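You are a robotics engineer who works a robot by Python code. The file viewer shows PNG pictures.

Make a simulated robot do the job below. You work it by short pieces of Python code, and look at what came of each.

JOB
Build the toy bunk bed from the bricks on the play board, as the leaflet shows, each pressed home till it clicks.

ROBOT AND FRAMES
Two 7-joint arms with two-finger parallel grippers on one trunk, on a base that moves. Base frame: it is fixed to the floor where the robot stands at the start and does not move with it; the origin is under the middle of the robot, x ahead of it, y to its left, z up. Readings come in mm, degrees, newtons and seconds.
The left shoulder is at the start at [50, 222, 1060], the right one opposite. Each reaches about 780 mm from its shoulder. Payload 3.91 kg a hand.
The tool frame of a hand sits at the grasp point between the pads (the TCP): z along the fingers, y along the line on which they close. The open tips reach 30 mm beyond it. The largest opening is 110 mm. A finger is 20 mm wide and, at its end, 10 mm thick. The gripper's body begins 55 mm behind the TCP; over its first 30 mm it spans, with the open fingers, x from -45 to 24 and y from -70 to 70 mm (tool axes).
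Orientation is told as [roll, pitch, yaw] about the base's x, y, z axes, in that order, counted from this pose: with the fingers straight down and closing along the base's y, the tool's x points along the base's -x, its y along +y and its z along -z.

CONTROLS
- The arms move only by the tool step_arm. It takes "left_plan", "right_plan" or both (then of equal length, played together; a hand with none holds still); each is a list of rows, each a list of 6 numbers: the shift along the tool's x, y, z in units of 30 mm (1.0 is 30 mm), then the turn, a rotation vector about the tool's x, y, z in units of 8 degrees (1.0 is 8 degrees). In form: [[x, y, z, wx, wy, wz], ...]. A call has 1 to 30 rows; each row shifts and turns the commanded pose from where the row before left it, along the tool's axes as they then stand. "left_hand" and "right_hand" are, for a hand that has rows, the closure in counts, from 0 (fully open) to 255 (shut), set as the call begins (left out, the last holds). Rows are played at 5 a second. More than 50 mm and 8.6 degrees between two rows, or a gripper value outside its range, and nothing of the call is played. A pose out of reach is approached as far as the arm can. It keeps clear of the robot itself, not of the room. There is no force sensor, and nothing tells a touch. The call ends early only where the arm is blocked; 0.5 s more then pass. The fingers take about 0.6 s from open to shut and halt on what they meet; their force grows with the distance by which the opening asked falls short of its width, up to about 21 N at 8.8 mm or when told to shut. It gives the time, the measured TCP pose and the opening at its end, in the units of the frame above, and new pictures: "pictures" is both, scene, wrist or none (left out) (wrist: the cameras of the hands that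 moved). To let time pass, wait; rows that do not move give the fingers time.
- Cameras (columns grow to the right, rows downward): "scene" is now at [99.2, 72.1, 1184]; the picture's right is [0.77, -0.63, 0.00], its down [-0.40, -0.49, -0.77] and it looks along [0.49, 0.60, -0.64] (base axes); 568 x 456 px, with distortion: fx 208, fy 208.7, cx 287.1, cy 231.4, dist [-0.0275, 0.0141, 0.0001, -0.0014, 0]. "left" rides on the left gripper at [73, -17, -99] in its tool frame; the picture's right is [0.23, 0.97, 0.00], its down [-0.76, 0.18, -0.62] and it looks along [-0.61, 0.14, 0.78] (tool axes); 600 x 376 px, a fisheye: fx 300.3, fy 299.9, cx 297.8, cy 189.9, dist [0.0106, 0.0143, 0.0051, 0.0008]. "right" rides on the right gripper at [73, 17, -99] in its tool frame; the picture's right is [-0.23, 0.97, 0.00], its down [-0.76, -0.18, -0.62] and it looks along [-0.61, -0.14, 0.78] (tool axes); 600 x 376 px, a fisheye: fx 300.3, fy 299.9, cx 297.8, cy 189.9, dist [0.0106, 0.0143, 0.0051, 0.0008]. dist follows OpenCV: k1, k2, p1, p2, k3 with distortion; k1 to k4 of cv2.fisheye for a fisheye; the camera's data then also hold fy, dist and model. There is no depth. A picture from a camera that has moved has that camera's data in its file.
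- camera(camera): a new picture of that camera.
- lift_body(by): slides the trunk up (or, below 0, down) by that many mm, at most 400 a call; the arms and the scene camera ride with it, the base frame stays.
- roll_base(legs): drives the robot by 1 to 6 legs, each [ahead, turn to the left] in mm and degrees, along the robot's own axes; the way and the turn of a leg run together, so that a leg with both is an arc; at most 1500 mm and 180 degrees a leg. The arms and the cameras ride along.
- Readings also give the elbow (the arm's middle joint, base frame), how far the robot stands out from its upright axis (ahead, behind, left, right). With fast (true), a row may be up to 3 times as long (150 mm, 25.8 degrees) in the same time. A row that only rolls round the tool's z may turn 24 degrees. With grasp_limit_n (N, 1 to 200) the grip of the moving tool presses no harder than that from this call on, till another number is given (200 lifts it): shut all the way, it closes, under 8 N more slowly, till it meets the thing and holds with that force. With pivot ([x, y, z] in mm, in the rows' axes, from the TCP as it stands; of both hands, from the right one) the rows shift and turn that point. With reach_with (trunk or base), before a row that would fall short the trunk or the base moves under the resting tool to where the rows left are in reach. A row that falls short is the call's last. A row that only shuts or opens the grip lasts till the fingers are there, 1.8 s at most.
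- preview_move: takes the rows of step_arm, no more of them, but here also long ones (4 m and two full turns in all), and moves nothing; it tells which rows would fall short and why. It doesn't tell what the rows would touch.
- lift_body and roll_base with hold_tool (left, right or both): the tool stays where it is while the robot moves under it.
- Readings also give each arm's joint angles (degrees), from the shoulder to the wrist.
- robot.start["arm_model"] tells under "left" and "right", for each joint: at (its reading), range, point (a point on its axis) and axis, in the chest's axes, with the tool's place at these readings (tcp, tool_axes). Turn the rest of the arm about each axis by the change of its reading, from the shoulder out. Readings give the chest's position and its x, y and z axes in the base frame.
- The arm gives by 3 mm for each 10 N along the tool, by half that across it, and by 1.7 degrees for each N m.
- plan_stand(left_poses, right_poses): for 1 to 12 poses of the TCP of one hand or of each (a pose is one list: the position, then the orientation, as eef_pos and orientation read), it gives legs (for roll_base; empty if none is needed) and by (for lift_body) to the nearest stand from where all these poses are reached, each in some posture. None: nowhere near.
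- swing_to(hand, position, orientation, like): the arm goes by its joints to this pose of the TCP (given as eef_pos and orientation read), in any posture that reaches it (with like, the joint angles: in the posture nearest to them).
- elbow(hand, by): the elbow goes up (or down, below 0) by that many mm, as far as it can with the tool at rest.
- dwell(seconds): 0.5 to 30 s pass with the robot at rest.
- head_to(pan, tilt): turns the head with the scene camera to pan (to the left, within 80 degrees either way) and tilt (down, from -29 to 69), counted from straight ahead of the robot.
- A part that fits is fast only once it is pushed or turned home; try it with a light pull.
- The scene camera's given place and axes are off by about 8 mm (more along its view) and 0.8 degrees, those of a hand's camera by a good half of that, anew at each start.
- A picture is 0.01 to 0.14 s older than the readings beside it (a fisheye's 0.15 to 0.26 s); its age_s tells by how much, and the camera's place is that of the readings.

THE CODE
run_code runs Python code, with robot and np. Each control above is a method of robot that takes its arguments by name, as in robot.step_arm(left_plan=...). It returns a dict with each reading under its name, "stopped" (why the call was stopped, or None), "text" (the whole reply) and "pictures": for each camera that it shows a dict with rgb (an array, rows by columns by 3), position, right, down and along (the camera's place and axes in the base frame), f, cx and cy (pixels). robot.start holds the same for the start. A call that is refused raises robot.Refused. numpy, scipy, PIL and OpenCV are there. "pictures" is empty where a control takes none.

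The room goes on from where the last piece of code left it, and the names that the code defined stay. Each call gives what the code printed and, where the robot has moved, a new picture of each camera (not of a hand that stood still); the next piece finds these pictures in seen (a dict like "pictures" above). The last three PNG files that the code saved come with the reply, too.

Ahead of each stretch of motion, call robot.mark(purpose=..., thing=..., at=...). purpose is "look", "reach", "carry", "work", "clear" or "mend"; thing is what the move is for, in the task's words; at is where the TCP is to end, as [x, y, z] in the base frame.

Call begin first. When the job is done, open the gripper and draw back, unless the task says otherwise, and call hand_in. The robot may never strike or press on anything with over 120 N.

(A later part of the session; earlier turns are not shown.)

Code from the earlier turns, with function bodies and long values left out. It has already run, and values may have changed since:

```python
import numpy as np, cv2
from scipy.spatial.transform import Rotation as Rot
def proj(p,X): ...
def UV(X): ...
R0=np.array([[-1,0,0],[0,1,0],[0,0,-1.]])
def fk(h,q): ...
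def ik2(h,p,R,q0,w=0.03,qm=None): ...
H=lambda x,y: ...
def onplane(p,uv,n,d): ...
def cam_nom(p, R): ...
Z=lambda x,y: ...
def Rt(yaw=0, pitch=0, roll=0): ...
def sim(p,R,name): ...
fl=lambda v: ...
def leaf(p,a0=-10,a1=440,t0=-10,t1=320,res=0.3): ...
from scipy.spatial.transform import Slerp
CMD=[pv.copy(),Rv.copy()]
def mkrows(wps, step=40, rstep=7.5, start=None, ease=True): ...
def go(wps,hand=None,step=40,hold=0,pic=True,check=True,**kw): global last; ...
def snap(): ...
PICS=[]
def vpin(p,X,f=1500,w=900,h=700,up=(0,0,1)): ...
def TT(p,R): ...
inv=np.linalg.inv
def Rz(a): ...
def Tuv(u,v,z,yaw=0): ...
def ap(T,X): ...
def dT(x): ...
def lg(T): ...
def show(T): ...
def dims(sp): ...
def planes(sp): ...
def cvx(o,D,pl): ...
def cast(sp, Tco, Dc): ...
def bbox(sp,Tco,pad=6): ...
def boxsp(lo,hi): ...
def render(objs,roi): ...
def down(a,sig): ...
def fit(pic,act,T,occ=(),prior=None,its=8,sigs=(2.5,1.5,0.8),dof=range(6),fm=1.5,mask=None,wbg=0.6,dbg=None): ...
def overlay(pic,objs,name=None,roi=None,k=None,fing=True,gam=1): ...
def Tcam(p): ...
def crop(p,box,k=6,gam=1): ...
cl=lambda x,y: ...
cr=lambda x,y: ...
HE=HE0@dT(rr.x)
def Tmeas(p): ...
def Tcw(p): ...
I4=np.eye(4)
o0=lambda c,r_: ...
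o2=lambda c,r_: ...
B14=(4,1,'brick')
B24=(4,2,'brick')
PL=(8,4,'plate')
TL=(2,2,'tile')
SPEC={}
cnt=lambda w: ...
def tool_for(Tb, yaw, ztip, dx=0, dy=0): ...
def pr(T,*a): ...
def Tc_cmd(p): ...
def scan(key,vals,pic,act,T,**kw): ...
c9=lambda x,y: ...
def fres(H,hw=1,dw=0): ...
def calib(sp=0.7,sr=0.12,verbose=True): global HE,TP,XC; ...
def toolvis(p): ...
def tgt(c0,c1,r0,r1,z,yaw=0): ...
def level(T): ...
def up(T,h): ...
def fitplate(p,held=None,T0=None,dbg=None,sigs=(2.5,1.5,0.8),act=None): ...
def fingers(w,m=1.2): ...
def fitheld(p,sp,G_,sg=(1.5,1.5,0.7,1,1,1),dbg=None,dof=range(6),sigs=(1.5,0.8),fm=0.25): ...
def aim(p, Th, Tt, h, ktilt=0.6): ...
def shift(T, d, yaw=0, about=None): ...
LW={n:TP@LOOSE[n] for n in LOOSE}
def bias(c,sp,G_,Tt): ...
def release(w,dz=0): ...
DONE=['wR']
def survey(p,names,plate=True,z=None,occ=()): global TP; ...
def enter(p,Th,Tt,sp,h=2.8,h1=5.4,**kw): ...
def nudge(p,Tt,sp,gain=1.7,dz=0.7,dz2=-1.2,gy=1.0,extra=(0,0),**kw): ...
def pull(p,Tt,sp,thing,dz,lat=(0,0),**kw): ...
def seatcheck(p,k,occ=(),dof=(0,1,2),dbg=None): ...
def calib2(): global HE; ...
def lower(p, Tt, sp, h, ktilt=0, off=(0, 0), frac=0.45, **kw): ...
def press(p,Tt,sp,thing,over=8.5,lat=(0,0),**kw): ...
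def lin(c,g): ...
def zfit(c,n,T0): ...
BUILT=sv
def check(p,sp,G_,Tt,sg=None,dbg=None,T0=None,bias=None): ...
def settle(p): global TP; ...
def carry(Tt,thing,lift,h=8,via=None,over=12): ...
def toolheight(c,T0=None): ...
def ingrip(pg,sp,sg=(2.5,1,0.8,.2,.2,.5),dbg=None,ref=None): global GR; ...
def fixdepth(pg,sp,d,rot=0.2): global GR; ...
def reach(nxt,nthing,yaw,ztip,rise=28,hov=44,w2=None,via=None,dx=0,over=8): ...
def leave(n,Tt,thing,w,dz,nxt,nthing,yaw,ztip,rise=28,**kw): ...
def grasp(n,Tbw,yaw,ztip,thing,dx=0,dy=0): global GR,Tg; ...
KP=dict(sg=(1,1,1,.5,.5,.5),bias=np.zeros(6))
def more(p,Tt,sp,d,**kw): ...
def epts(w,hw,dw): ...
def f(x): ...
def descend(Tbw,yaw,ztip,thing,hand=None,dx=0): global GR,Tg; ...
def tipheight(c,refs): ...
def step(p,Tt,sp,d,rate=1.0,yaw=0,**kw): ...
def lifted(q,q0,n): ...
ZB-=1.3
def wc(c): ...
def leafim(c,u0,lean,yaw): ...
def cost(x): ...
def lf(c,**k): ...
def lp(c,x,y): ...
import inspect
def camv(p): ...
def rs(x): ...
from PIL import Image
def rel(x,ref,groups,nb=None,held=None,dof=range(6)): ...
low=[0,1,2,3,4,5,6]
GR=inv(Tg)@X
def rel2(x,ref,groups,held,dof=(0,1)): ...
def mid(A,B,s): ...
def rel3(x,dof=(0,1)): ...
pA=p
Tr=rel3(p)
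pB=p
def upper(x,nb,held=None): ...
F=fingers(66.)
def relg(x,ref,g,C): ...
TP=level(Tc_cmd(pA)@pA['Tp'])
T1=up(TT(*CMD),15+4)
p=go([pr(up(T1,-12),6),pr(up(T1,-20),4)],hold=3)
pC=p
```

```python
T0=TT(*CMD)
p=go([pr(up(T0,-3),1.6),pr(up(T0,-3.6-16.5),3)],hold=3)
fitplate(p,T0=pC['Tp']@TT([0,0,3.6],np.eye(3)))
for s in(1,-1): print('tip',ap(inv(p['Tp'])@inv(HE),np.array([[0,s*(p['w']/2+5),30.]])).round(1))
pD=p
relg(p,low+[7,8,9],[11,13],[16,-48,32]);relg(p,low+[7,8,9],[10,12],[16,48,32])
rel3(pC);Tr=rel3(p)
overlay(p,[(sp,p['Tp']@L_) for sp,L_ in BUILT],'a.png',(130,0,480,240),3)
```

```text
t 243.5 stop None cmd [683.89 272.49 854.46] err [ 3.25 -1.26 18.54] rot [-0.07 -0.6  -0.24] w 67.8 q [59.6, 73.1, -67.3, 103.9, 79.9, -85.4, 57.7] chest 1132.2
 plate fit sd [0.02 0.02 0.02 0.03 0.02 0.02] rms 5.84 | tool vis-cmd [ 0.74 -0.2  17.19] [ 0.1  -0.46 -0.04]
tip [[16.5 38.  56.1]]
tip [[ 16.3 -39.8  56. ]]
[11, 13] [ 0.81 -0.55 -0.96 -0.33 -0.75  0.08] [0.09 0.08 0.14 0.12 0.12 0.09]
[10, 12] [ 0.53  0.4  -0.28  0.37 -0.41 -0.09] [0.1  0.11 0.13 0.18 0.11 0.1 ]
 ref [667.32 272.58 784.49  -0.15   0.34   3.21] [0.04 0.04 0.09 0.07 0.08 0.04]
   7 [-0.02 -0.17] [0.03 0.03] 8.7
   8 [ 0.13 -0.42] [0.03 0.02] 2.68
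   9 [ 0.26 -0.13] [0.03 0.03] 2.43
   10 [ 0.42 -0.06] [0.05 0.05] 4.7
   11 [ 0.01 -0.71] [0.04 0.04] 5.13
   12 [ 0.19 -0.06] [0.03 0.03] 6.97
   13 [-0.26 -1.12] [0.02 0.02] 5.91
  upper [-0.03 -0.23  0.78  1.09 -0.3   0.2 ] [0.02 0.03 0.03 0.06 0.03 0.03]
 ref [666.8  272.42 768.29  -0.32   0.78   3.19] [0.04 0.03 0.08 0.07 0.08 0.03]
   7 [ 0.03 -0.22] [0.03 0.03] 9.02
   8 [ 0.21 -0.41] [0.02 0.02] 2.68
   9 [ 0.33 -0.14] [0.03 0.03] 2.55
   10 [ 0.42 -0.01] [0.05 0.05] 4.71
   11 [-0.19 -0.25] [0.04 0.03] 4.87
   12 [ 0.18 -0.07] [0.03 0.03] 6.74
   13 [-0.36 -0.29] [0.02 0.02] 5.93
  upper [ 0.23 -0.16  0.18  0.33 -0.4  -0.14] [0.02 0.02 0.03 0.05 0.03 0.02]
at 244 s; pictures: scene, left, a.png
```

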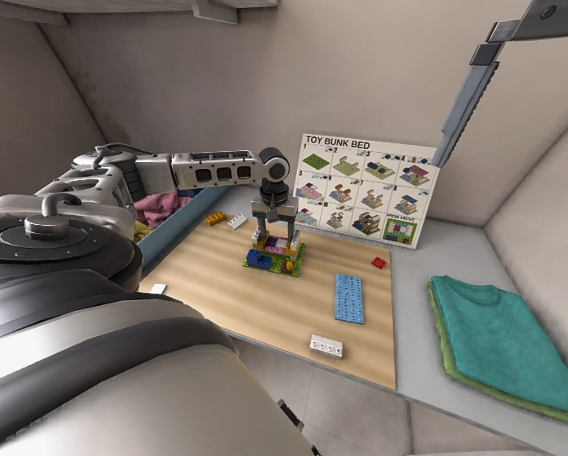

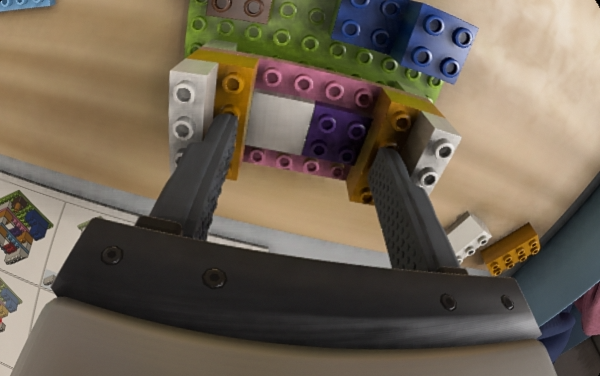

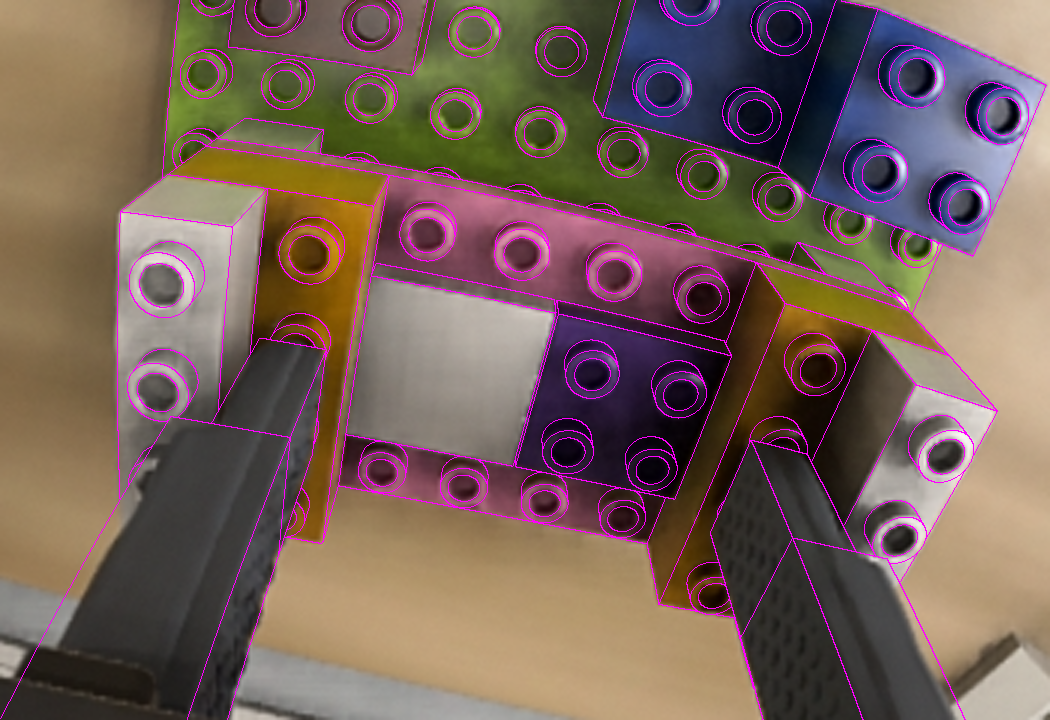

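```python
T1=up(TT(*CMD),17+33)
robot.mark(purpose='clear',thing='orange bricks',at=fl(T1[:3,3]))
p=go([pr(up(TT(*CMD),18),6),pr(T1,11)],hold=3)
fitplate(p);settle(p);print(show(TP))
relg(p,low+[7,8,9],[11,13],[16,-48,32]);relg(p,low+[7,8,9],[10,12],[16,48,32]);Tr=rel3(p)
```

```text
t 245.4 stop None cmd [683.89 272.49 904.46] err [3.54 0.26 2.34] rot [-0.19 -0.31 -0.24] w 68.8 q [62.6, 73.8, -64.6, 105.4, 82.6, -90.7, 58.1] chest 1132.4
 plate fit sd [0.03 0.03 0.04 0.04 0.03 0.02] rms 5.76 | tool vis-cmd [ 1.21 -0.53  0.34] [-0.12 -0.09 -0.12]
[667.1  273.08 785.56   0.     0.     3.15]
[11, 13] [ 0.53 -0.43 -0.56 -0.46 -0.68  0.08] [0.12 0.07 0.2  0.13 0.14 0.09]
[10, 12] [ 0.49  0.17 -0.32  0.01 -0.44 -0.05] [0.14 0.14 0.21 0.22 0.15 0.13]
 ref [666.88 273.1  785.13  -0.12   0.34   3.25] [0.06 0.05 0.13 0.1  0.11 0.05]
   7 [-0.05 -0.21] [0.04 0.04] 8.5
   8 [ 0.12 -0.46] [0.03 0.03] 2.86
   9 [ 0.3 -0.2] [0.04 0.04] 3.2
   10 [ 0.28 -0.22] [0.06 0.06] 4.87
   11 [-0.18 -0.17] [0.04 0.04] 4.95
   12 [ 0.1  -0.13] [0.03 0.03] 6.62
   13 [-0.3  -0.29] [0.03 0.03] 6.17
  upper [ 0.17 -0.2   0.14  0.19 -0.33 -0.14] [0.03 0.03 0.04 0.06 0.03 0.02]
at 245 s; pictures: scene, left
```

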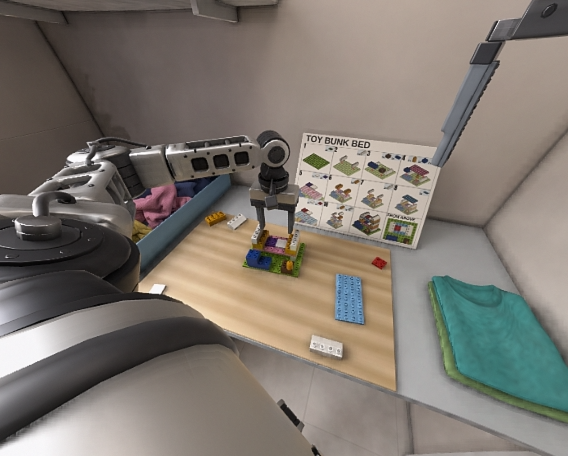

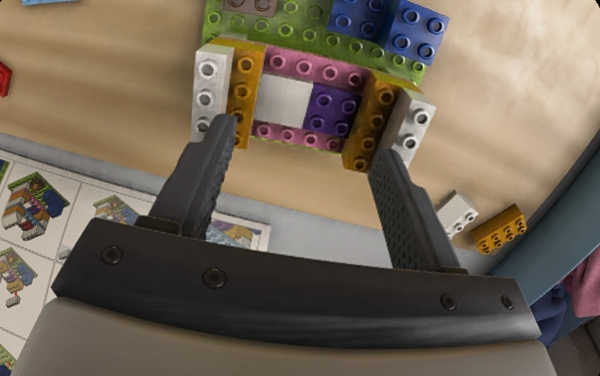

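```python
def boxpts(lo,hi,s=3.):
    ax=[np.linspace(a,b,max(2,int(np.ceil((b-a)/s))+1)) for a,b in zip(lo,hi)]
    G=np.stack(np.meshgrid(*ax,indexing='ij'),-1);m=np.zeros(G.shape[:3],bool)
    m[0]=m[-1]=True;m[:,0]=m[:,-1]=True;m[:,:,0]=m[:,:,-1]=True
    return G[m]
def spbox(sp):
    H={'brick':19.2,'round':19.2,'slope':19.2}.get(sp[2],6.4)+(0 if sp[2]=='tile' else 4.4)
    return np.array([-sp[0]*8.,-sp[1]*8.,0]),np.array([sp[0]*8.,sp[1]*8.,H])
def handpts(w):
    P=[boxpts((-10,w/2,3),(10,w/2+11,30)),boxpts((-10,w/2,-55),(10,w/2+17,3),4)]
    P+=[x*[1,-1,1] for x in P]
    P+=[boxpts((-45,-70,-85),(24,70,-55),8),boxpts((24,-45,-125),(95,10,-80),10)]
    return np.vstack(P)
def clearance(wps,ws,held=None,skip=(),start=None):
    P=np.vstack([handpts(w) for w in ws]+([ap(held[1],boxpts(*spbox(held[0])))] if held else []))
    obs=[('built%d'%k,TP@L_,spbox(sp)) for k,(sp,L_) in enumerate(BUILT)]+[(n,LW[n],spbox(SPEC[n])) for n in LW if n not in DONE]
    obs=[o for o in obs if o[0] not in skip]
    p0,R_=start or CMD
    for w in wps:
        n=int(np.linalg.norm(w[0]-p0)/4+np.degrees(Rot.from_matrix(R_.T@w[1]).magnitude())/3)+2
        sl=Slerp([0,1],Rot.from_matrix([R_,w[1]]));best=(1e9,)
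        for s in np.linspace(0,1,n):
            X=ap(TT(p0+(w[0]-p0)*s,sl(s).as_matrix()),P)
            for nm,T,(lo,hi) in obs:
                if np.linalg.norm(T[:2,3]-(p0+(w[0]-p0)*s)[:2])>230: continue
                Y=ap(inv(T),X);D=np.maximum(lo-Y,Y-hi);d=(np.linalg.norm(np.maximum(D,0),axis=1)+np.minimum(D.max(1),0)).min()
                if d<best[0]: best=(round(d,1),nm,round(s,2))
        print('  leg to',UV(w[0]).round(),'clear',best);p0,R_=w[0],w[1]
print({n:SPEC[n] for n in LW if n not in DONE})
Th_=tool_for(LW['lb'],0,24);T0=TT(*CMD)
V=mid(T0,Th_,0.62);V[2,3]=T0[2,3]-3
wps=[pr(V,36),pr(up(Th_,12),30),pr(up(Th_,3),10),pr(Th_,3)]
clearance(wps,[68,76])
```

```text
{'oA': (4, 2, 'brick'), 'sBL': (2, 4, 'slope'), 'red': (2, 2, 'plate'), 'tB': (2, 2, 'tile'), 'lb': (8, 4, 'plate'), 'sF': (2, 4, 'slope')}
  leg to [624. 135. 901.] clear (np.float64(12.3), 'built13', np.float64(0.64))
  leg to [587.  51. 852.] clear (np.float64(25.3), 'lb', np.float64(1.0))
  leg to [587.  51. 843.] clear (np.float64(16.3), 'lb', np.float64(1.0))
  leg to [587.  51. 840.] clear (np.float64(13.4), 'lb', np.float64(1.0))
at 245 s; pictures: none, as the robot has not moved
```

```python
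robot.mark(purpose='reach',thing='light blue 4x8 plate',at=fl(tool_for(LW['lb'],0,1.2)[:3,3]))
p=go(wps,hand=cnt(76),hold=3)
res=survey(p,['lb'],plate=False)
T0=inv(Tc_cmd(p))@res['lb']
T2,i=fit(p,[(PL,I4)],T0,sigs=(1.5,0.8),prior=(T0,[5,5,3,3,3,4]));print('6dof',show(Tc_cmd(p)@T2),i['sd'])
overlay(p,[(PL,T2)],'a.png',(100,0,500,280),3)
```

```text
t 248.3 stop None cmd [587.4   51.1  839.56] err [ 1.97 -1.32  0.84] rot [ 0.14 -0.39 -0.5 ] w 75.6 q [63.8, 37.6, -76.9, 105.9, 69.0, -92.3, 96.5] chest 1131.0
  lb [585.79  53.06 785.5    5.87] [0.01 0.01 0.04 0.01] 7.62 was [587.4  51.1   5.9]
 board z 785.5 -> lb [585.79  53.06 785.5    0.     0.     5.87]
6dof [585.67  52.99 785.67  -0.13   0.33   5.89] [0.02 0.02 0.04 0.06 0.04 0.02]
at 248 s; pictures: scene, left, a.png
```

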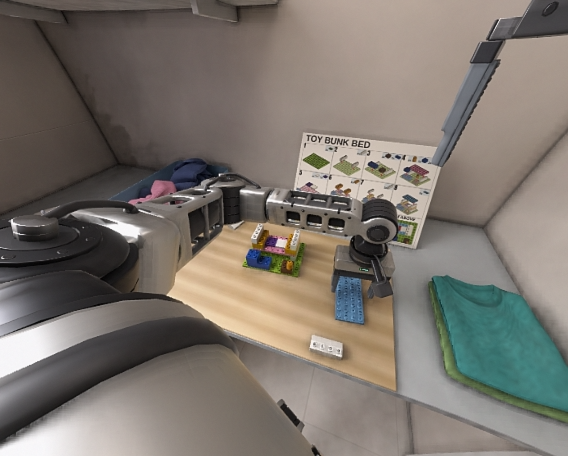

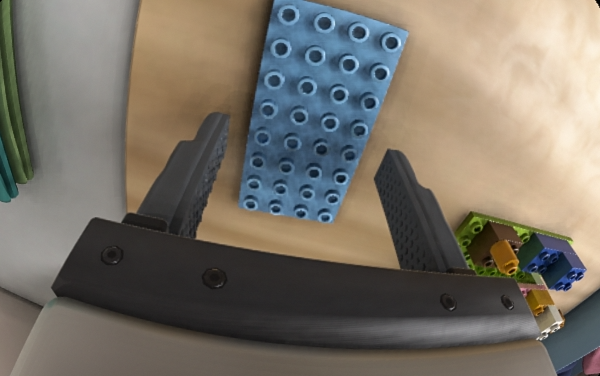

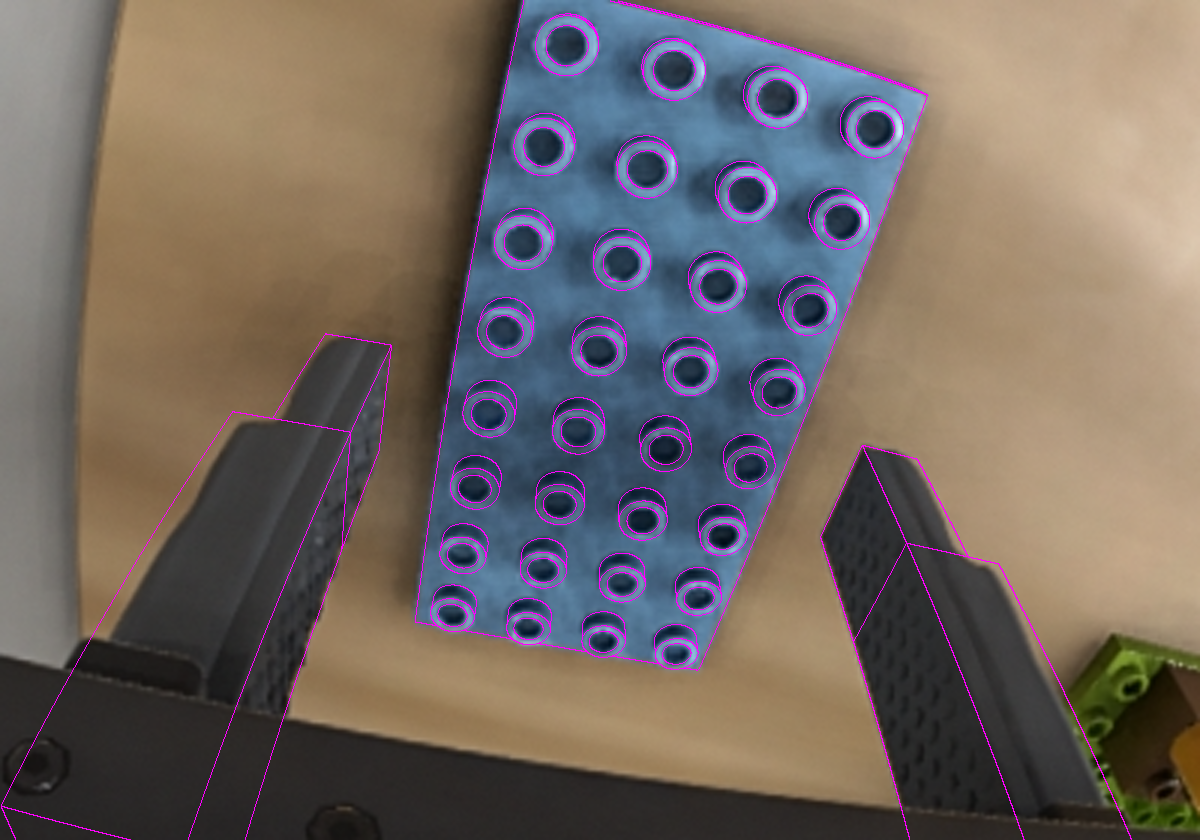

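```python
pg=grasp('lb',res['lb'],0,1.4,'light blue 4x8 plate')
ingrip(pg,PL,sg=(2.5,1,1.5,.5,.5,.5))
print(lg(inv(TT([0,0,31.4],R0))@GR))
Tt=tgt(1,8,3,6,70.4,-90)
Tpl=TP@Tt@inv(GR);T0=TT(*CMD)
V=mid(T0,Tpl,0.3);V[:3,:3]=Rz(-25)@T0[:3,:3];V[2,3]=Tpl[2,3]+16
wps=[pr(up(T0,30),15),pr(V,30),pr(up(Tpl,16),30),pr(up(Tpl,11),11),pr(up(Tpl,8),1.5)]
clearance(wps,[63],(PL,GR),skip=('lb',))
```

```text
t 249.4 stop None cmd [585.79  53.06 816.9 ] err [ 1.5  -1.83  1.5 ] rot [ 0.02 -0.2  -0.47] w 75.6 q [61.4, 37.6, -78.1, 104.9, 66.5, -89.9, 96.0] chest 1131.1
t 250.1 stop None cmd [585.79  53.06 816.9 ] err [ 1.5  -1.83  1.5 ] rot [ 0.02 -0.2  -0.47] w 62.9 q [61.4, 37.6, -78.1, 104.9, 66.5, -89.8, 96.0] chest 1131.0
 held vs expected [ 0.22  0.12  0.64 -0.03  0.27 -0.01] sd [0.02 0.02 0.03 0.05 0.03 0.01] rms 7.57
 in tool [-0.22  0.12 30.76]
[ 0.22  0.12  0.64 -0.03  0.27 -0.01]
  leg to [586.  53. 847.] clear (np.float64(46.3), 'sF', np.float64(0.75))
  leg to [615. 119. 903.] clear (np.float64(46.8), 'sF', np.float64(0.0))
  leg to [683. 274. 903.] clear (np.float64(11.5), 'built13', np.float64(0.52))
  leg to [683. 274. 898.] clear (np.float64(6.6), 'built13', np.float64(1.0))
  leg to [683. 274. 895.] clear (np.float64(3.6), 'built13', np.float64(1.0))
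at 250 s; pictures: scene, left
```

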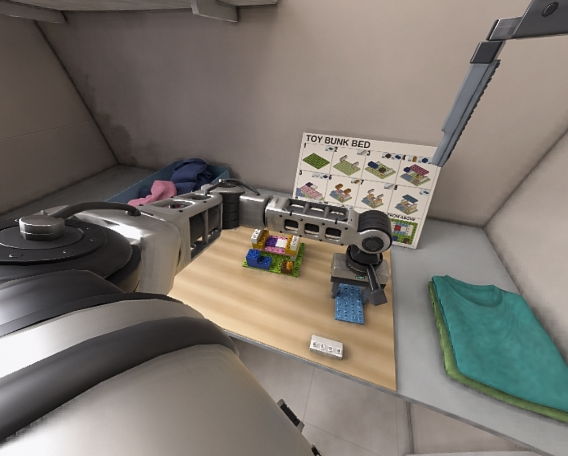

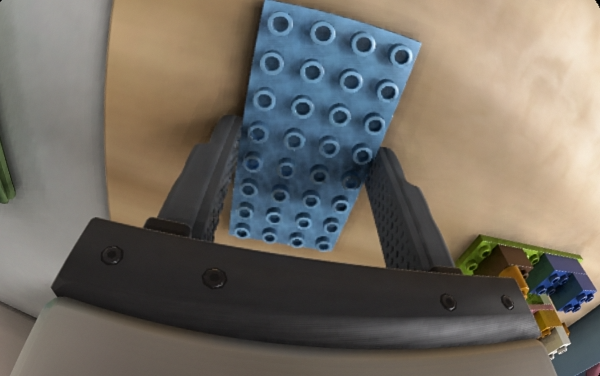

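```python
robot.mark(purpose='carry',thing='light blue 4x8 plate',at=fl(Tpl[:3,3]))
p=go(wps,hold=3)
Th=check(p,PL,GR,Tt,**KP)
overlay(p,[(sp,p['Tp']@L_) for sp,L_ in BUILT]+[(PL,Th)],'a.png',(100,0,500,280),3)
```

```text
t 254.6 stop None cmd [682.92 274.32 894.72] err [2.17 0.69 1.78] rot [-0.11 -0.28 -0.16] w 62.9 q [67.4, 75.0, -72.0, 105.6, 83.4, -87.3, -31.6] chest 1130.7
 plate fit sd [0.04 0.04 0.09 0.06 0.07 0.03] rms 5.64 | tool vis-cmd [0.13 1.21 0.31] [-0.23 -0.29  0.04]
 held vs expected [-0.17 -0.19  0.12  0.05  0.09 -0.01] sd [0.02 0.01 0.03 0.05 0.03 0.01] rms 6.98
 PART vs SEAT [-1.24  0.15  8.43  0.33 -0.16  0.03]
at 255 s; pictures: scene, left, a.png
```

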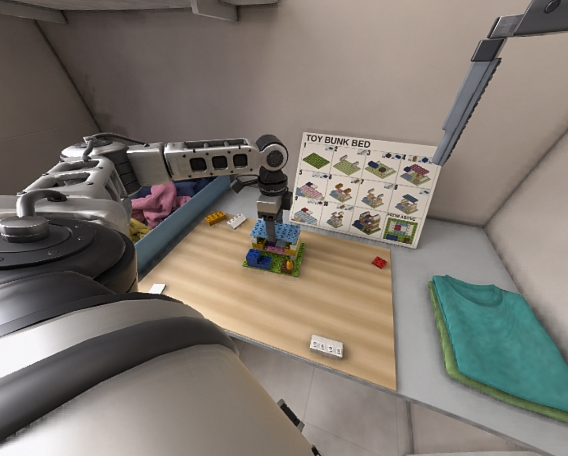

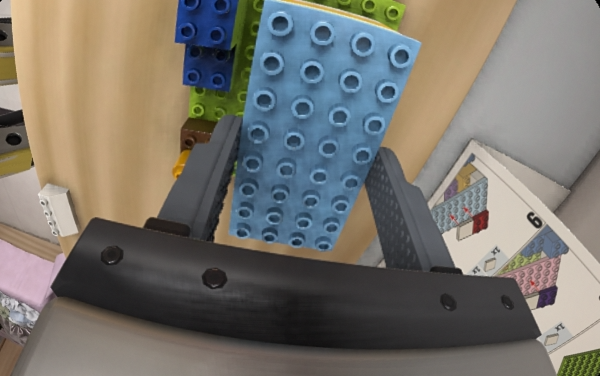

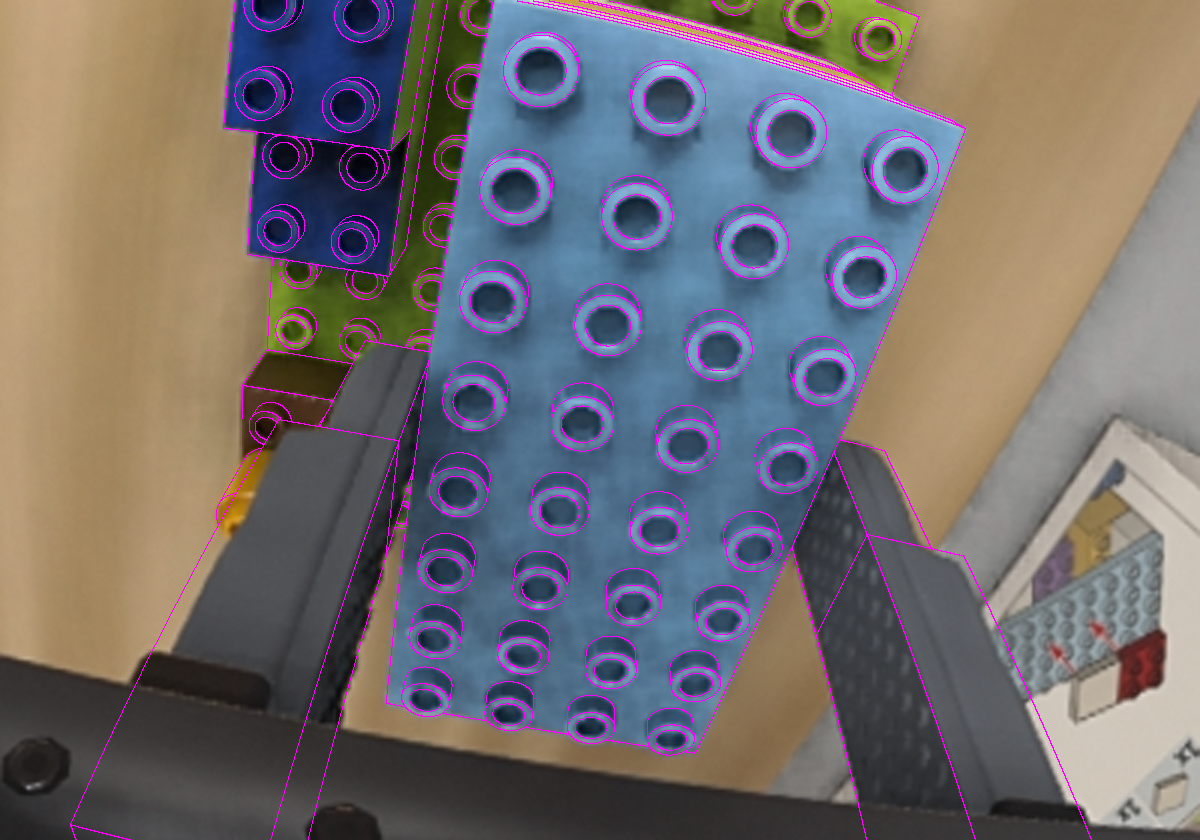

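```python
GR=HE@p['Thraw']
p=lower(p,Tt,PL,2.7,frac=0.4,**KP)
```

```text
t 256.3 stop None cmd [682.82 273.08 888.98] err [ 1.71 -0.36  3.42] rot [-0.1  -0.48 -0.23] w 62.9 q [66.9, 74.8, -72.2, 105.7, 83.0, -86.7, -31.4] chest 1130.7
 plate fit sd [0.04 0.04 0.09 0.06 0.07 0.03] rms 5.68 | tool vis-cmd [-0.83  0.93  2.01] [-0.22 -0.27  0.06]
 held vs expected [ 0.01  0.   -0.01  0.   -0.01 -0.  ] sd [0.02 0.01 0.03 0.05 0.03 0.01] rms 7.08
 PART vs SEAT [ 0.22 -0.99  4.39  0.31 -0.15  0.02]
at 256 s; pictures: scene, left
```

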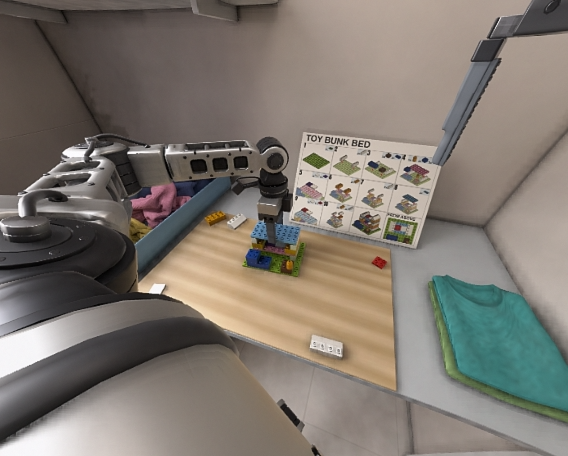

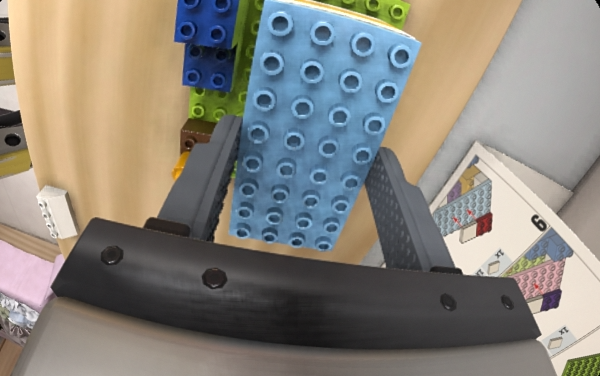

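```python
p=step(p,Tt,PL,[1.15,0.2,0.8],1.0,**KP)
```

```text
t 257.4 stop None cmd [683.96 273.35 889.78] err [ 2.19 -1.41  1.32] rot [-0.01 -0.37 -0.13] w 62.9 q [66.9, 74.6, -72.2, 105.4, 83.0, -86.8, -31.4] chest 1130.6
 plate fit sd [0.04 0.04 0.08 0.06 0.07 0.03] rms 5.79 | tool vis-cmd [-1.01  1.    0.75] [-0.2  -0.25 -0.07]
 held vs expected [-0.02 -0.01  0.02 -0.01  0.01 -0.  ] sd [0.02 0.01 0.03 0.05 0.03 0.01] rms 7.39
 PART vs SEAT [-0.1  -0.04  3.96  0.28 -0.12 -0.12]
at 257 s; pictures: scene
```

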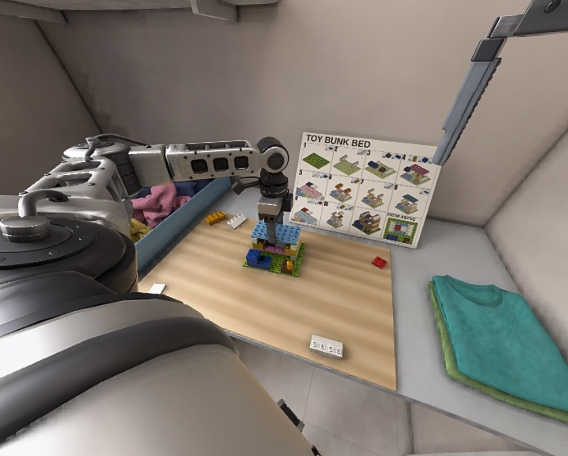

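```python
p=press(p,Tt,PL,'light blue 4x8 plate',8.8,**KP)
```

```text
t 259.3 stop None cmd [683.96 273.35 877.02] err [ 2.25 -2.22 10.38] rot [-0.21 -0.38 -0.03] w 62.9 q [66.2, 74.5, -72.2, 104.9, 82.7, -85.9, -31.8] chest 1129.5
 plate fit sd [0.04 0.04 0.08 0.06 0.07 0.03] rms 5.99 | tool vis-cmd [-0.95  1.    9.86] [-0.31 -0.4  -0.03]
 held vs expected [-0.06 -0.03  0.16 -0.11  0.26  0.01] sd [0.02 0.01 0.03 0.05 0.03 0.01] rms 7.55
 PART vs SEAT [-0.07  0.08  0.45  0.32  0.01 -0.06]
 force about 30 N
at 259 s; pictures: scene, left
```

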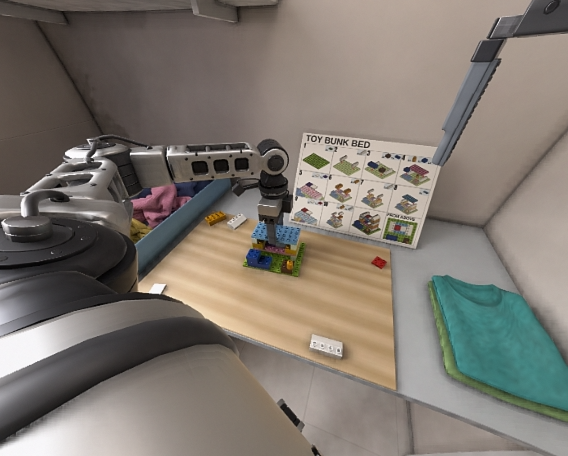

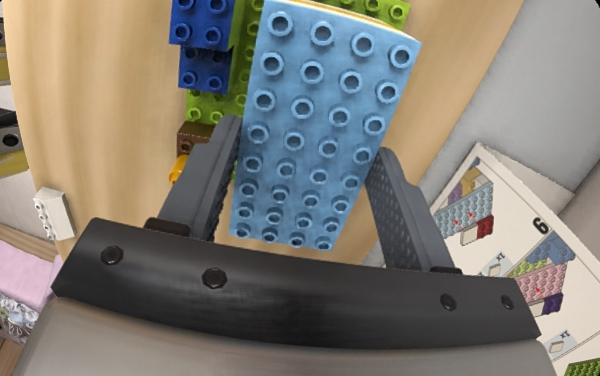

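```python
for k,x in enumerate(PICS):
    if 'e' in x and k>30: print(k,x['w'],np.round(x['e'],2),round(x['defl']/0.3) if 'defl' in x else '')
```

```text
31 30.9 [-0.79 -0.28  3.88 -0.36 -0.77  0.2 ] 
32 30.9 [-0.06  0.16  3.94 -0.36 -0.55  0.21] 
33 30.9 [ 0.67  0.09 -0.6  -0.32 -0.95  0.09] 28
34 30.9 [ 0.69  0.09 -0.6  -0.32 -0.92  0.06] 
37 30.7 [ 0.01 -0.88  8.53 -0.05 -0.74  0.4 ] 
38 30.7 [ 0.21  0.07  3.63 -0.11 -0.89 -0.1 ] 
39 30.7 [ 0.25  0.12 -0.15 -0.03 -0.64 -0.05] 31
40 30.7 [ 0.26  0.13 -0.14  0.01 -0.66 -0.05] 
43 14.6 [ 0.11 -0.94  8.29 -0.01  0.12 -0.08] 
44 14.6 [ 0.06 -0.34  3.43 -0.16  0.05  0.03] 
45 14.6 [ 0.13 -0.55  0.12 -0.2  -0.16  0.03] 22
46 14.6 [ 0.18 -0.53  0.2   0.05  0.    0.32] 
49 30.4 [-0.2   0.45  8.91 -0.29  0.17 -0.01] 
50 30.4 [ 0.14 -0.46  3.12 -0.17  0.16 -0.02] 
51 30.4 [ 0.18 -0.37 -0.49 -0.23 -0.09 -0.04] 27
52 30.4 [ 0.18 -0.36 -0.43 -0.18 -0.07 -0.05] 
55 62.8 [-0.43  0.42  9.35  0.29  0.1   0.13] 
56 62.8 [ 0.03 -0.12  3.74  0.28  0.02 -0.04] 
57 62.8 [ 0.05 -0.08  0.24  0.05 -0.15 -0.04] 30
58 62.8 [ 0.07 -0.1   0.1   0.07 -0.05 -0.06] 34
59 62.8 [ 0.06 -0.1   0.16  0.08 -0.08 -0.04] 
64 31.1 [-0.76 -1.15  8.13 -0.1   0.05  0.15] 
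65 31.1 [ 0.08 -0.15  4.61 -0.08  0.04  0.08] 
66 31.1 [ 0.95  0.15  3.8  -0.12  0.01  0.07] 
67 31.1 [ 0.04 -0.47  3.09 -0.11  0.06  0.08] 
68 31.1 [ 0.18 -0.22 -0.35 -0.17 -0.07  0.11] 27
69 31.1 [ 0.2  -0.21 -0.32 -0.15 -0.06  0.13] 
73 31.1 [-1.26  0.36 10.65 -0.01 -0.07 -0.24] 
74 31.1 [ 0.24  0.36  3.66 -0.12 -0.05 -0.18] 
75 31.1 [ 0.09 -0.08  3.09  0.01 -0.12  0.1 ] 
76 31.1 [ 0.27 -0.27 -0.45 -0.4  -0.06  0.24] 26
77 31.1 [ 0.31 -0.24 -0.31 -0.35 -0.26  0.21] 
80 30.4 [-0.53  0.54 12.13 -0.12  0.29  0.21] 
81 30.4 [-0.3  -0.11  3.47 -0.23  0.37  0.08] 
82 30.4 [-0.4  -0.07 -0.14 -0.31  0.25  0.08] 31
83 30.4 [-0.4  -0.07 -0.15 -0.3   0.24  0.1 ] 
86 30.4 [-2.36 -0.67 10.56 -0.14  0.18  0.1 ] 
87 30.4 [ 0.15 -0.51  6.47 -0.31  0.12  0.05] 
88 30.4 [-0.2  -0.37  3.61 -0.39  0.17 -0.15] 
89 30.4 [-0.26 -0.35  0.09 -0.48  0.21 -0.15] 31
90 30.4 [-0.26 -0.32  0.05 -0.46  0.21 -0.12] 
93 14.7 [-1.37 -0.24  8.73 -0.17 -0.02 -0.22] 
94 14.6 [-0.05 -0.07  3.48 -0.22 -0.07  0.06] 
95 14.6 [-0.09 -0.11  0.01 -0.02 -0.24  0.21] 28
96 14.6 [-0.08 -0.09 -0.   -0.15 -0.27  0.22] 
99 14.7 [ 1.12 -0.07  8.63  0.25 -0.01 -0.25] 
100 14.7 [-0.73  0.59  3.03  0.2  -0.19  0.19] 
101 14.7 [-0.73  0.59  3.04  0.19 -0.19  0.19] 
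102 14.7 [-0.73  0.59  3.04  0.2  -0.19  0.19] 
103 14.7 [ 0.26  0.04  2.35  0.25  0.02 -0.15] 
104 14.7 [ 0.29 -0.06 -1.2   0.2  -0.27 -0.12] 25
105 14.7 [ 0.28 -0.05 -1.21  0.35 -0.27 -0.14] 
111 14.6 [-0.2  -0.91 -1.02  0.04  0.03 -0.51] 
112 14.6 [-0.21 -0.91 -1.05  0.03  0.06 -0.47] 
120 62.9 [-1.24  0.15  8.43  0.33 -0.16  0.03] 
121 62.9 [ 0.22 -0.99  4.39  0.31 -0.15  0.02] 
122 62.9 [-0.1  -0.04  3.96  0.28 -0.12 -0.12] 
123 62.9 [-0.07  0.08  0.45  0.32  0.01 -0.06] 30
at 259 s; pictures: none, as the robot has not moved
```

```python
p=more(p,Tt,PL,1.2,**KP);pp=p
p,Th=pull(p,Tt,PL,'light blue 4x8 plate',p['defl']+2.4,**KP)
for n in ['sF']:
    try: lifted(p,pp,n)
    except Exception as e: print(e)
```

```text
t 260.2 stop None cmd [683.96 273.35 875.82] err [ 2.29 -2.13 11.38] rot [-0.31 -0.39 -0.03] w 62.9 q [66.1, 74.5, -72.2, 104.8, 82.7, -85.8, -31.9] chest 1129.5
 plate fit sd [0.04 0.04 0.08 0.06 0.07 0.03] rms 6.48 | tool vis-cmd [-0.86  1.03 10.82] [-0.39 -0.31 -0.02]
 held vs expected [-0.08 -0.05  0.26 -0.27  0.37  0.  ] sd [0.02 0.01 0.03 0.05 0.03 0.01] rms 8.05
 PART vs SEAT [-0.08  0.09  0.31  0.08  0.05 -0.06]
 force 34 tool went down 0.24
t 261.7 stop None cmd [683.96 273.35 888.3 ] err [2.17 0.82 0.7 ] rot [-0.21 -0.38 -0.13] w 62.9 q [66.3, 74.6, -72.0, 105.3, 82.6, -86.3, -31.6] chest 1130.9
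 plate fit sd [0.04 0.04 0.08 0.06 0.07 0.03] rms 6.15 | tool vis-cmd [-0.91  1.05 -1.59] [-0.41 -0.33 -0.02]
 held vs expected [-0.07 -0.02  0.26 -0.25  0.35  0.01] sd [0.02 0.01 0.03 0.05 0.03 0.01] rms 7.74
 PART vs SEAT [-0.09  0.08  0.37  0.1   0.01 -0.05]
 plate lifted [ 0.32 -0.35  1.68  0.43  0.3   0.02]
 build rose against sF by 1.74 1.16
at 262 s; pictures: scene
```

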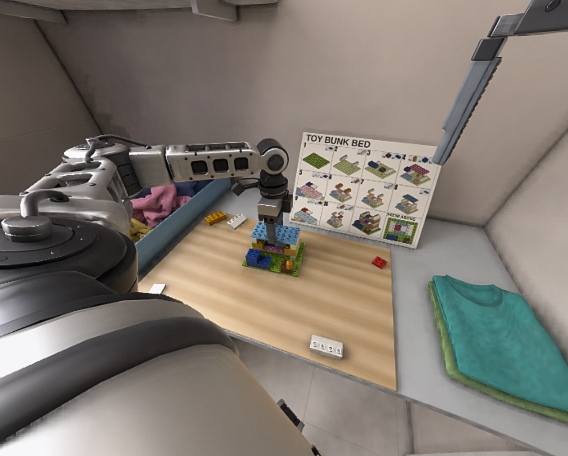

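```python
def leave2(n,Tt,thing,w,dz,nxt,nthing,yaw,ztip,rise,hov,frac=0.5,drop=3,dx=0,w2=None,dry=False,over=12):
    T0=up(TT(*CMD),dz);T1=up(T0,rise);Th_=tool_for(LW[nxt],yaw,hov,dx)
    V=mid(T1,Th_,frac);V[2,3]=T1[2,3]-drop
    V[:3,:3]=Slerp([0,1],Rot.from_matrix([T1[:3,:3],Th_[:3,:3]]))(frac).as_matrix()
    wps=[pr(T1,12),pr(V,36),pr(up(Th_,over),34),pr(up(Th_,3),10),pr(Th_,3)]
    if dry:
        BUILT.append((SPEC[n],Tt));DONE.append(n)
        clearance(wps,[w]+([w2] if w2 else []),start=(T0[:3,3],T0[:3,:3]))
        BUILT.pop();DONE.pop();return
    robot.mark(purpose='clear',thing=thing,at=fl(T1[:3,3]))
    release(w,dz);BUILT.append((SPEC[n],Tt));DONE.append(n)
    robot.mark(purpose='reach',thing=nthing,at=fl(tool_for(LW[nxt],yaw,ztip,dx)[:3,3]))
    p=go(wps,hold=3,hand=None if w2 is None else cnt(w2))
    Ti=inv(Tc_cmd(p));overlay(p,[(sp,Ti@TP@L_) for sp,L_ in BUILT]+[(SPEC[n],Ti@LW[n]) for n in LW if n not in DONE],'a.png',(0,0,600,300),2)
    return p
leave2('lb',Tt,'light blue 4x8 plate',73,-2.1,'tB','white tile',-90,5,24,25,frac=0.5,dry=True)
```

```text
leg to [684. 273. 910.] clear (np.float64(3.6), 'built14', np.float64(0.0))
  leg to [575. 397. 907.] clear (np.float64(11.8), 'built14', np.float64(0.56))
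  leg to [466. 521. 853.] clear (np.float64(36.8), 'tB', np.float64(1.0))
  leg to [466. 521. 844.] clear (np.float64(29.8), 'tB', np.float64(1.0))
  leg to [466. 521. 841.] clear (np.float64(27.7), 'tB', np.float64(1.0))
at 262 s; pictures: none, as the robot has not moved
```

```python
settle(p)
p=leave2('lb',Tt,'light blue 4x8 plate',73,-2.1,'tB','white tile',-90,5,24,25,frac=0.5)
res=survey(p,['tB'],plate=False)
```

```text
t 262.1 stop None cmd [683.96 273.35 886.2 ] err [2.49 0.56 2.4 ] rot [-0.31 -0.39 -0.03] w 62.9 q [66.2, 74.6, -72.0, 105.2, 82.6, -86.1, -31.7] chest 1131.0
t 262.8 stop None cmd [683.96 273.35 886.2 ] err [2.22 0.47 1.9 ] rot [-0.4  -0.39 -0.03] w 73.0 q [66.0, 74.7, -72.1, 105.2, 82.7, -85.8, -31.8] chest 1131.0
t 266.5 stop None cmd [466.02 521.42 840.56] err [ 3.36 -0.23 -1.56] rot [ 0.16 -0.27 -0.25] w 73.0 q [63.2, 132.5, -104.9, 124.7, 85.1, -50.9, -60.1] chest 1132.5
  tB [464.2  521.57 787.6   13.16] [0.02 0.05 0.1  0.06] 1.76 was [466.02 521.42  13.05]
 board z 787.6 -> tB [464.21 521.57 787.6   -0.     0.    13.15]
at 267 s; pictures: scene, left, a.png
```

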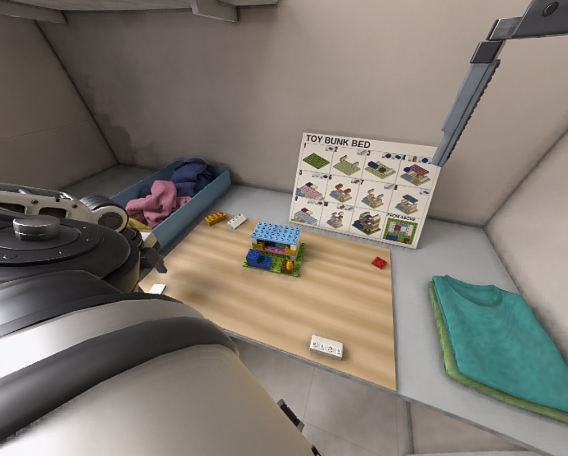

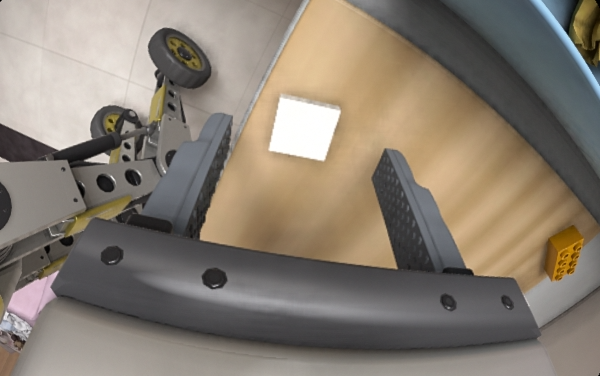

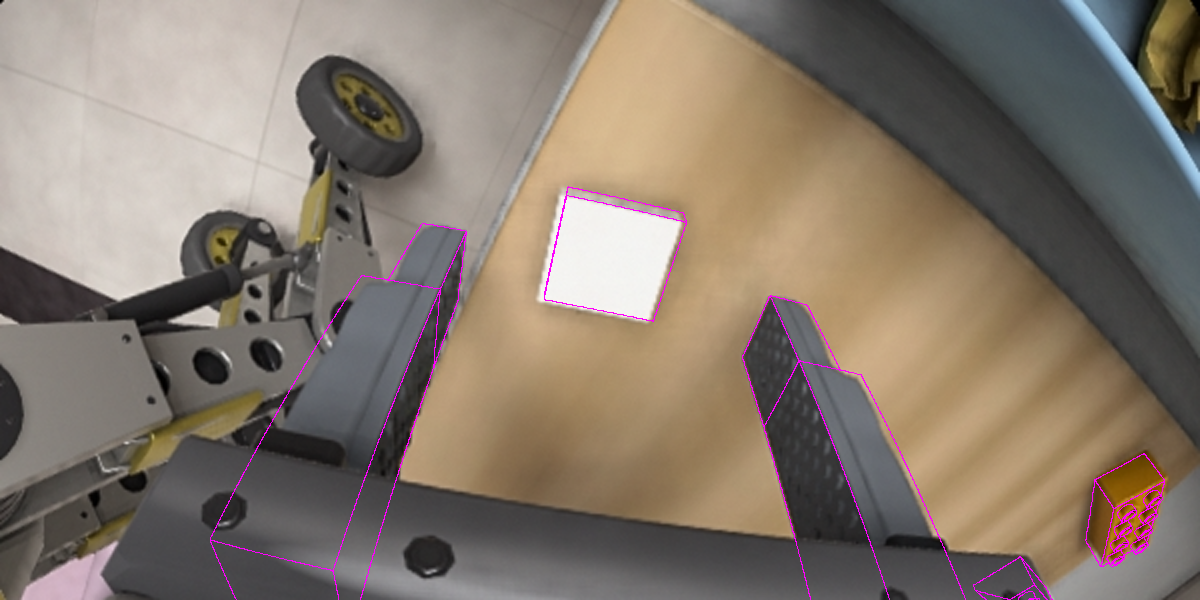

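```python
a=p['rgb']
print(a[126,268:282].T);print(a[130,326:340].T);print(a[150:164,300].T);print(a[92:108,310].T)
Image.fromarray(a[80:175,255:355]).resize((1000,950),Image.BICUBIC).save('b.png')
for k in range(59,66):
    x=PICS[k];print(k,UV(x['cmd'][0]),x['w'],(x['meas'][0]-x['cmd'][0]).round(1))
for k in (60,61,62,63):
    x=PICS[k];Ti=inv(Tc_cmd(x))
    try:
        T,i=fit(x,[(TL,I4)],Ti@LW['tA'],dof=(0,1,2,5),sigs=(2.5,1.5,0.8),prior=(Ti@LW['tA'],[4,4,2,1,1,4]))
        uv=np.array(proj(camv(x),(Tc_cmd(x)@T)[:3,3][None]))[0].astype(int)
        print(k,'tA z',show(Tc_cmd(x)@T),x['rgb'][uv[1],uv[0]])
        T,i=fit(x,BUILT[:8],Ti@TP,sigs=(2.5,1.5,0.8),its=7,prior=(Ti@TP,[5,5,3,0.15,0.15,3]));print('  plate',show(Tc_cmd(x)@T),i['sd'])
    except Exception as e: print(k,e)
```

```text
[[186 184 185 180 174 186 240 244 246 244 244 244 244 245]
 [157 157 158 154 153 172 233 241 243 241 241 242 242 243]
 [123 123 125 123 127 155 224 237 241 239 239 239 239 240]]
[[243 242 243 243 244 245 246 239 191 142 150 155 159 162]
 [242 242 243 243 243 243 243 234 180 123 127 129 133 136]
 [241 239 240 240 242 241 240 226 164  99  97  96  99 101]]
[[244 244 243 243 245 243 196 162 160 167 169 171 171 172]
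 [242 242 241 242 243 236 183 143 136 141 142 144 144 145]
 [239 239 239 239 239 228 166 116 103 105 106 108 108 109]]
[[192 189 188 183 180 178 176 173 173 167 167 194 241 244 243 244]
 [165 163 163 159 155 154 154 154 159 157 160 188 238 242 243 244]
 [128 126 126 122 118 118 122 129 142 145 150 182 234 240 241 242]]
59 [680.44 272.74 841.26] 62.8 [ 0.6 -0.5  2.3]
60 [768.76 330.82 840.86] 68.8 [2.8 1.7 1.1]
61 [766.73 330.97 819.57] 42.0 [2.4 0.5 0.9]
62 [766.73 330.97 820.27] 31.1 [2.4 0.7 2. ]
63 [766.73 330.97 825.27] 31.1 [2.7 0.4 0.9]
64 [681.49 255.22 862.16] 31.1 [-0.  -0.2  0.7]
65 [682.19 256.41 856.94] 31.1 [ 0.3 -0.   1.8]
60 tA z [766.85 330.88 784.67  -0.     0.    34.54] [202 196 188]
  plate [664.49 270.87 785.07  -0.09  -0.06   3.08] [0.02 0.03 0.03 0.02 0.02 0.01]
61 tA z [766.79 331.3  785.45  -0.     0.    34.57] [192 187 179]
  plate [664.66 270.89 785.73  -0.1   -0.01   3.28] [0.01 0.02 0.02 0.01 0.02 0.01]
62 tA z [766.43 331.11 784.69  -0.     0.    34.39] [201 194 185]
  plate [664.56 271.14 785.07  -0.05   0.03   3.29] [0.01 0.02 0.02 0.01 0.02 0.01]
63 tA z [766.82 331.03 789.25  -0.     0.    34.44] [197 190 182]
  plate [664.69 271.   785.29  -0.09  -0.01   3.31] [0.01 0.02 0.02 0.02 0.02 0.01]
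at 267 s; pictures: b.png
```

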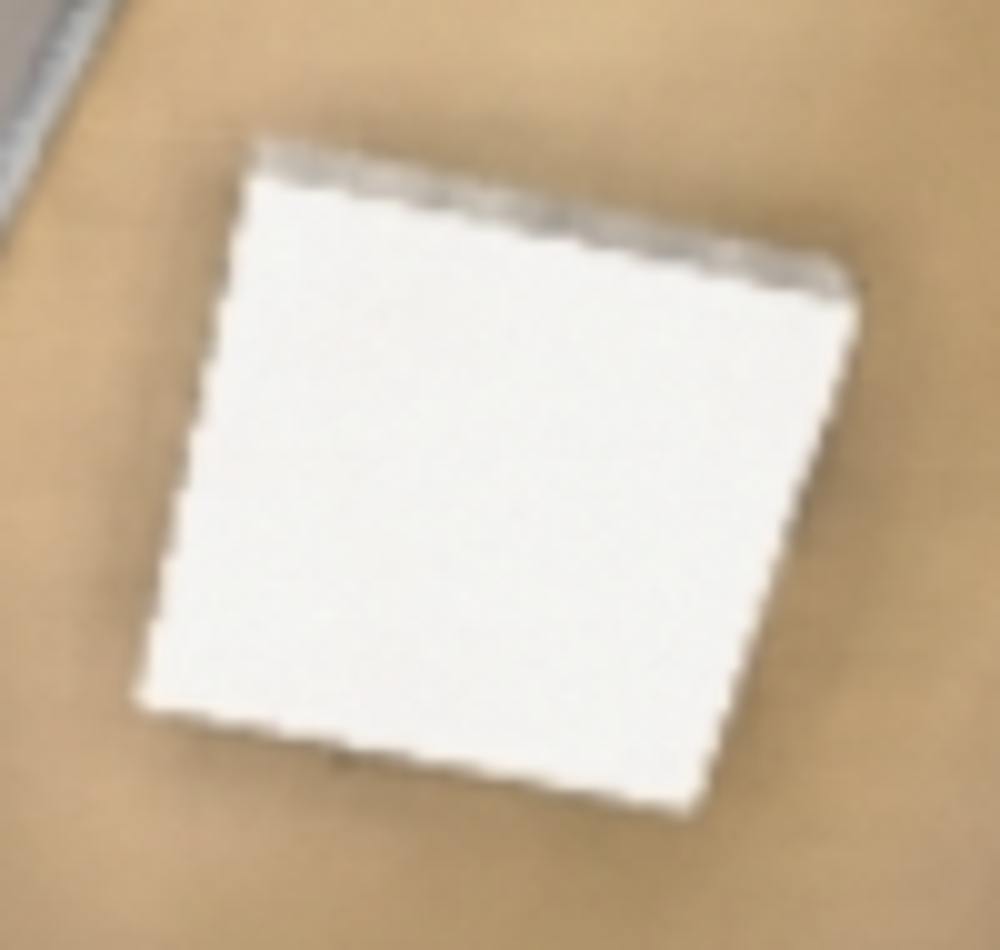

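```python
c=descend(res['tB'],-90,5.1,'white tile',hand=42)
Ti=inv(Tc_cmd(c));T,i=fit(c,[(TL,I4)],Ti@res['tB'],dof=(0,1,2,5),sigs=(2.5,1.5,0.8),prior=(Ti@res['tB'],[4,4,2,1,1,4]))
print('tile in tool',lg(inv(GR)@HE@T),'tips over board',(HE@T)[2,3]-30,i['sd'])
tipheight(c,['oA'])
```

```text
t 268.2 stop None cmd [464.21 521.57 822.7 ] err [ 4.22  1.08 -0.3 ] rot [-0.01 -0.41 -0.35] w 41.8 q [63.3, 130.2, -108.4, 123.3, 82.7, -47.8, -58.7] chest 1132.5
tile in tool [-0.52 -0.73  0.16  0.    0.    0.14] tips over board 4.944082037179797 [0.03 0.06 0.1  0.   0.   0.07]
 tips over board by oA 5.31 0.54
at 268 s; pictures: scene, left
```

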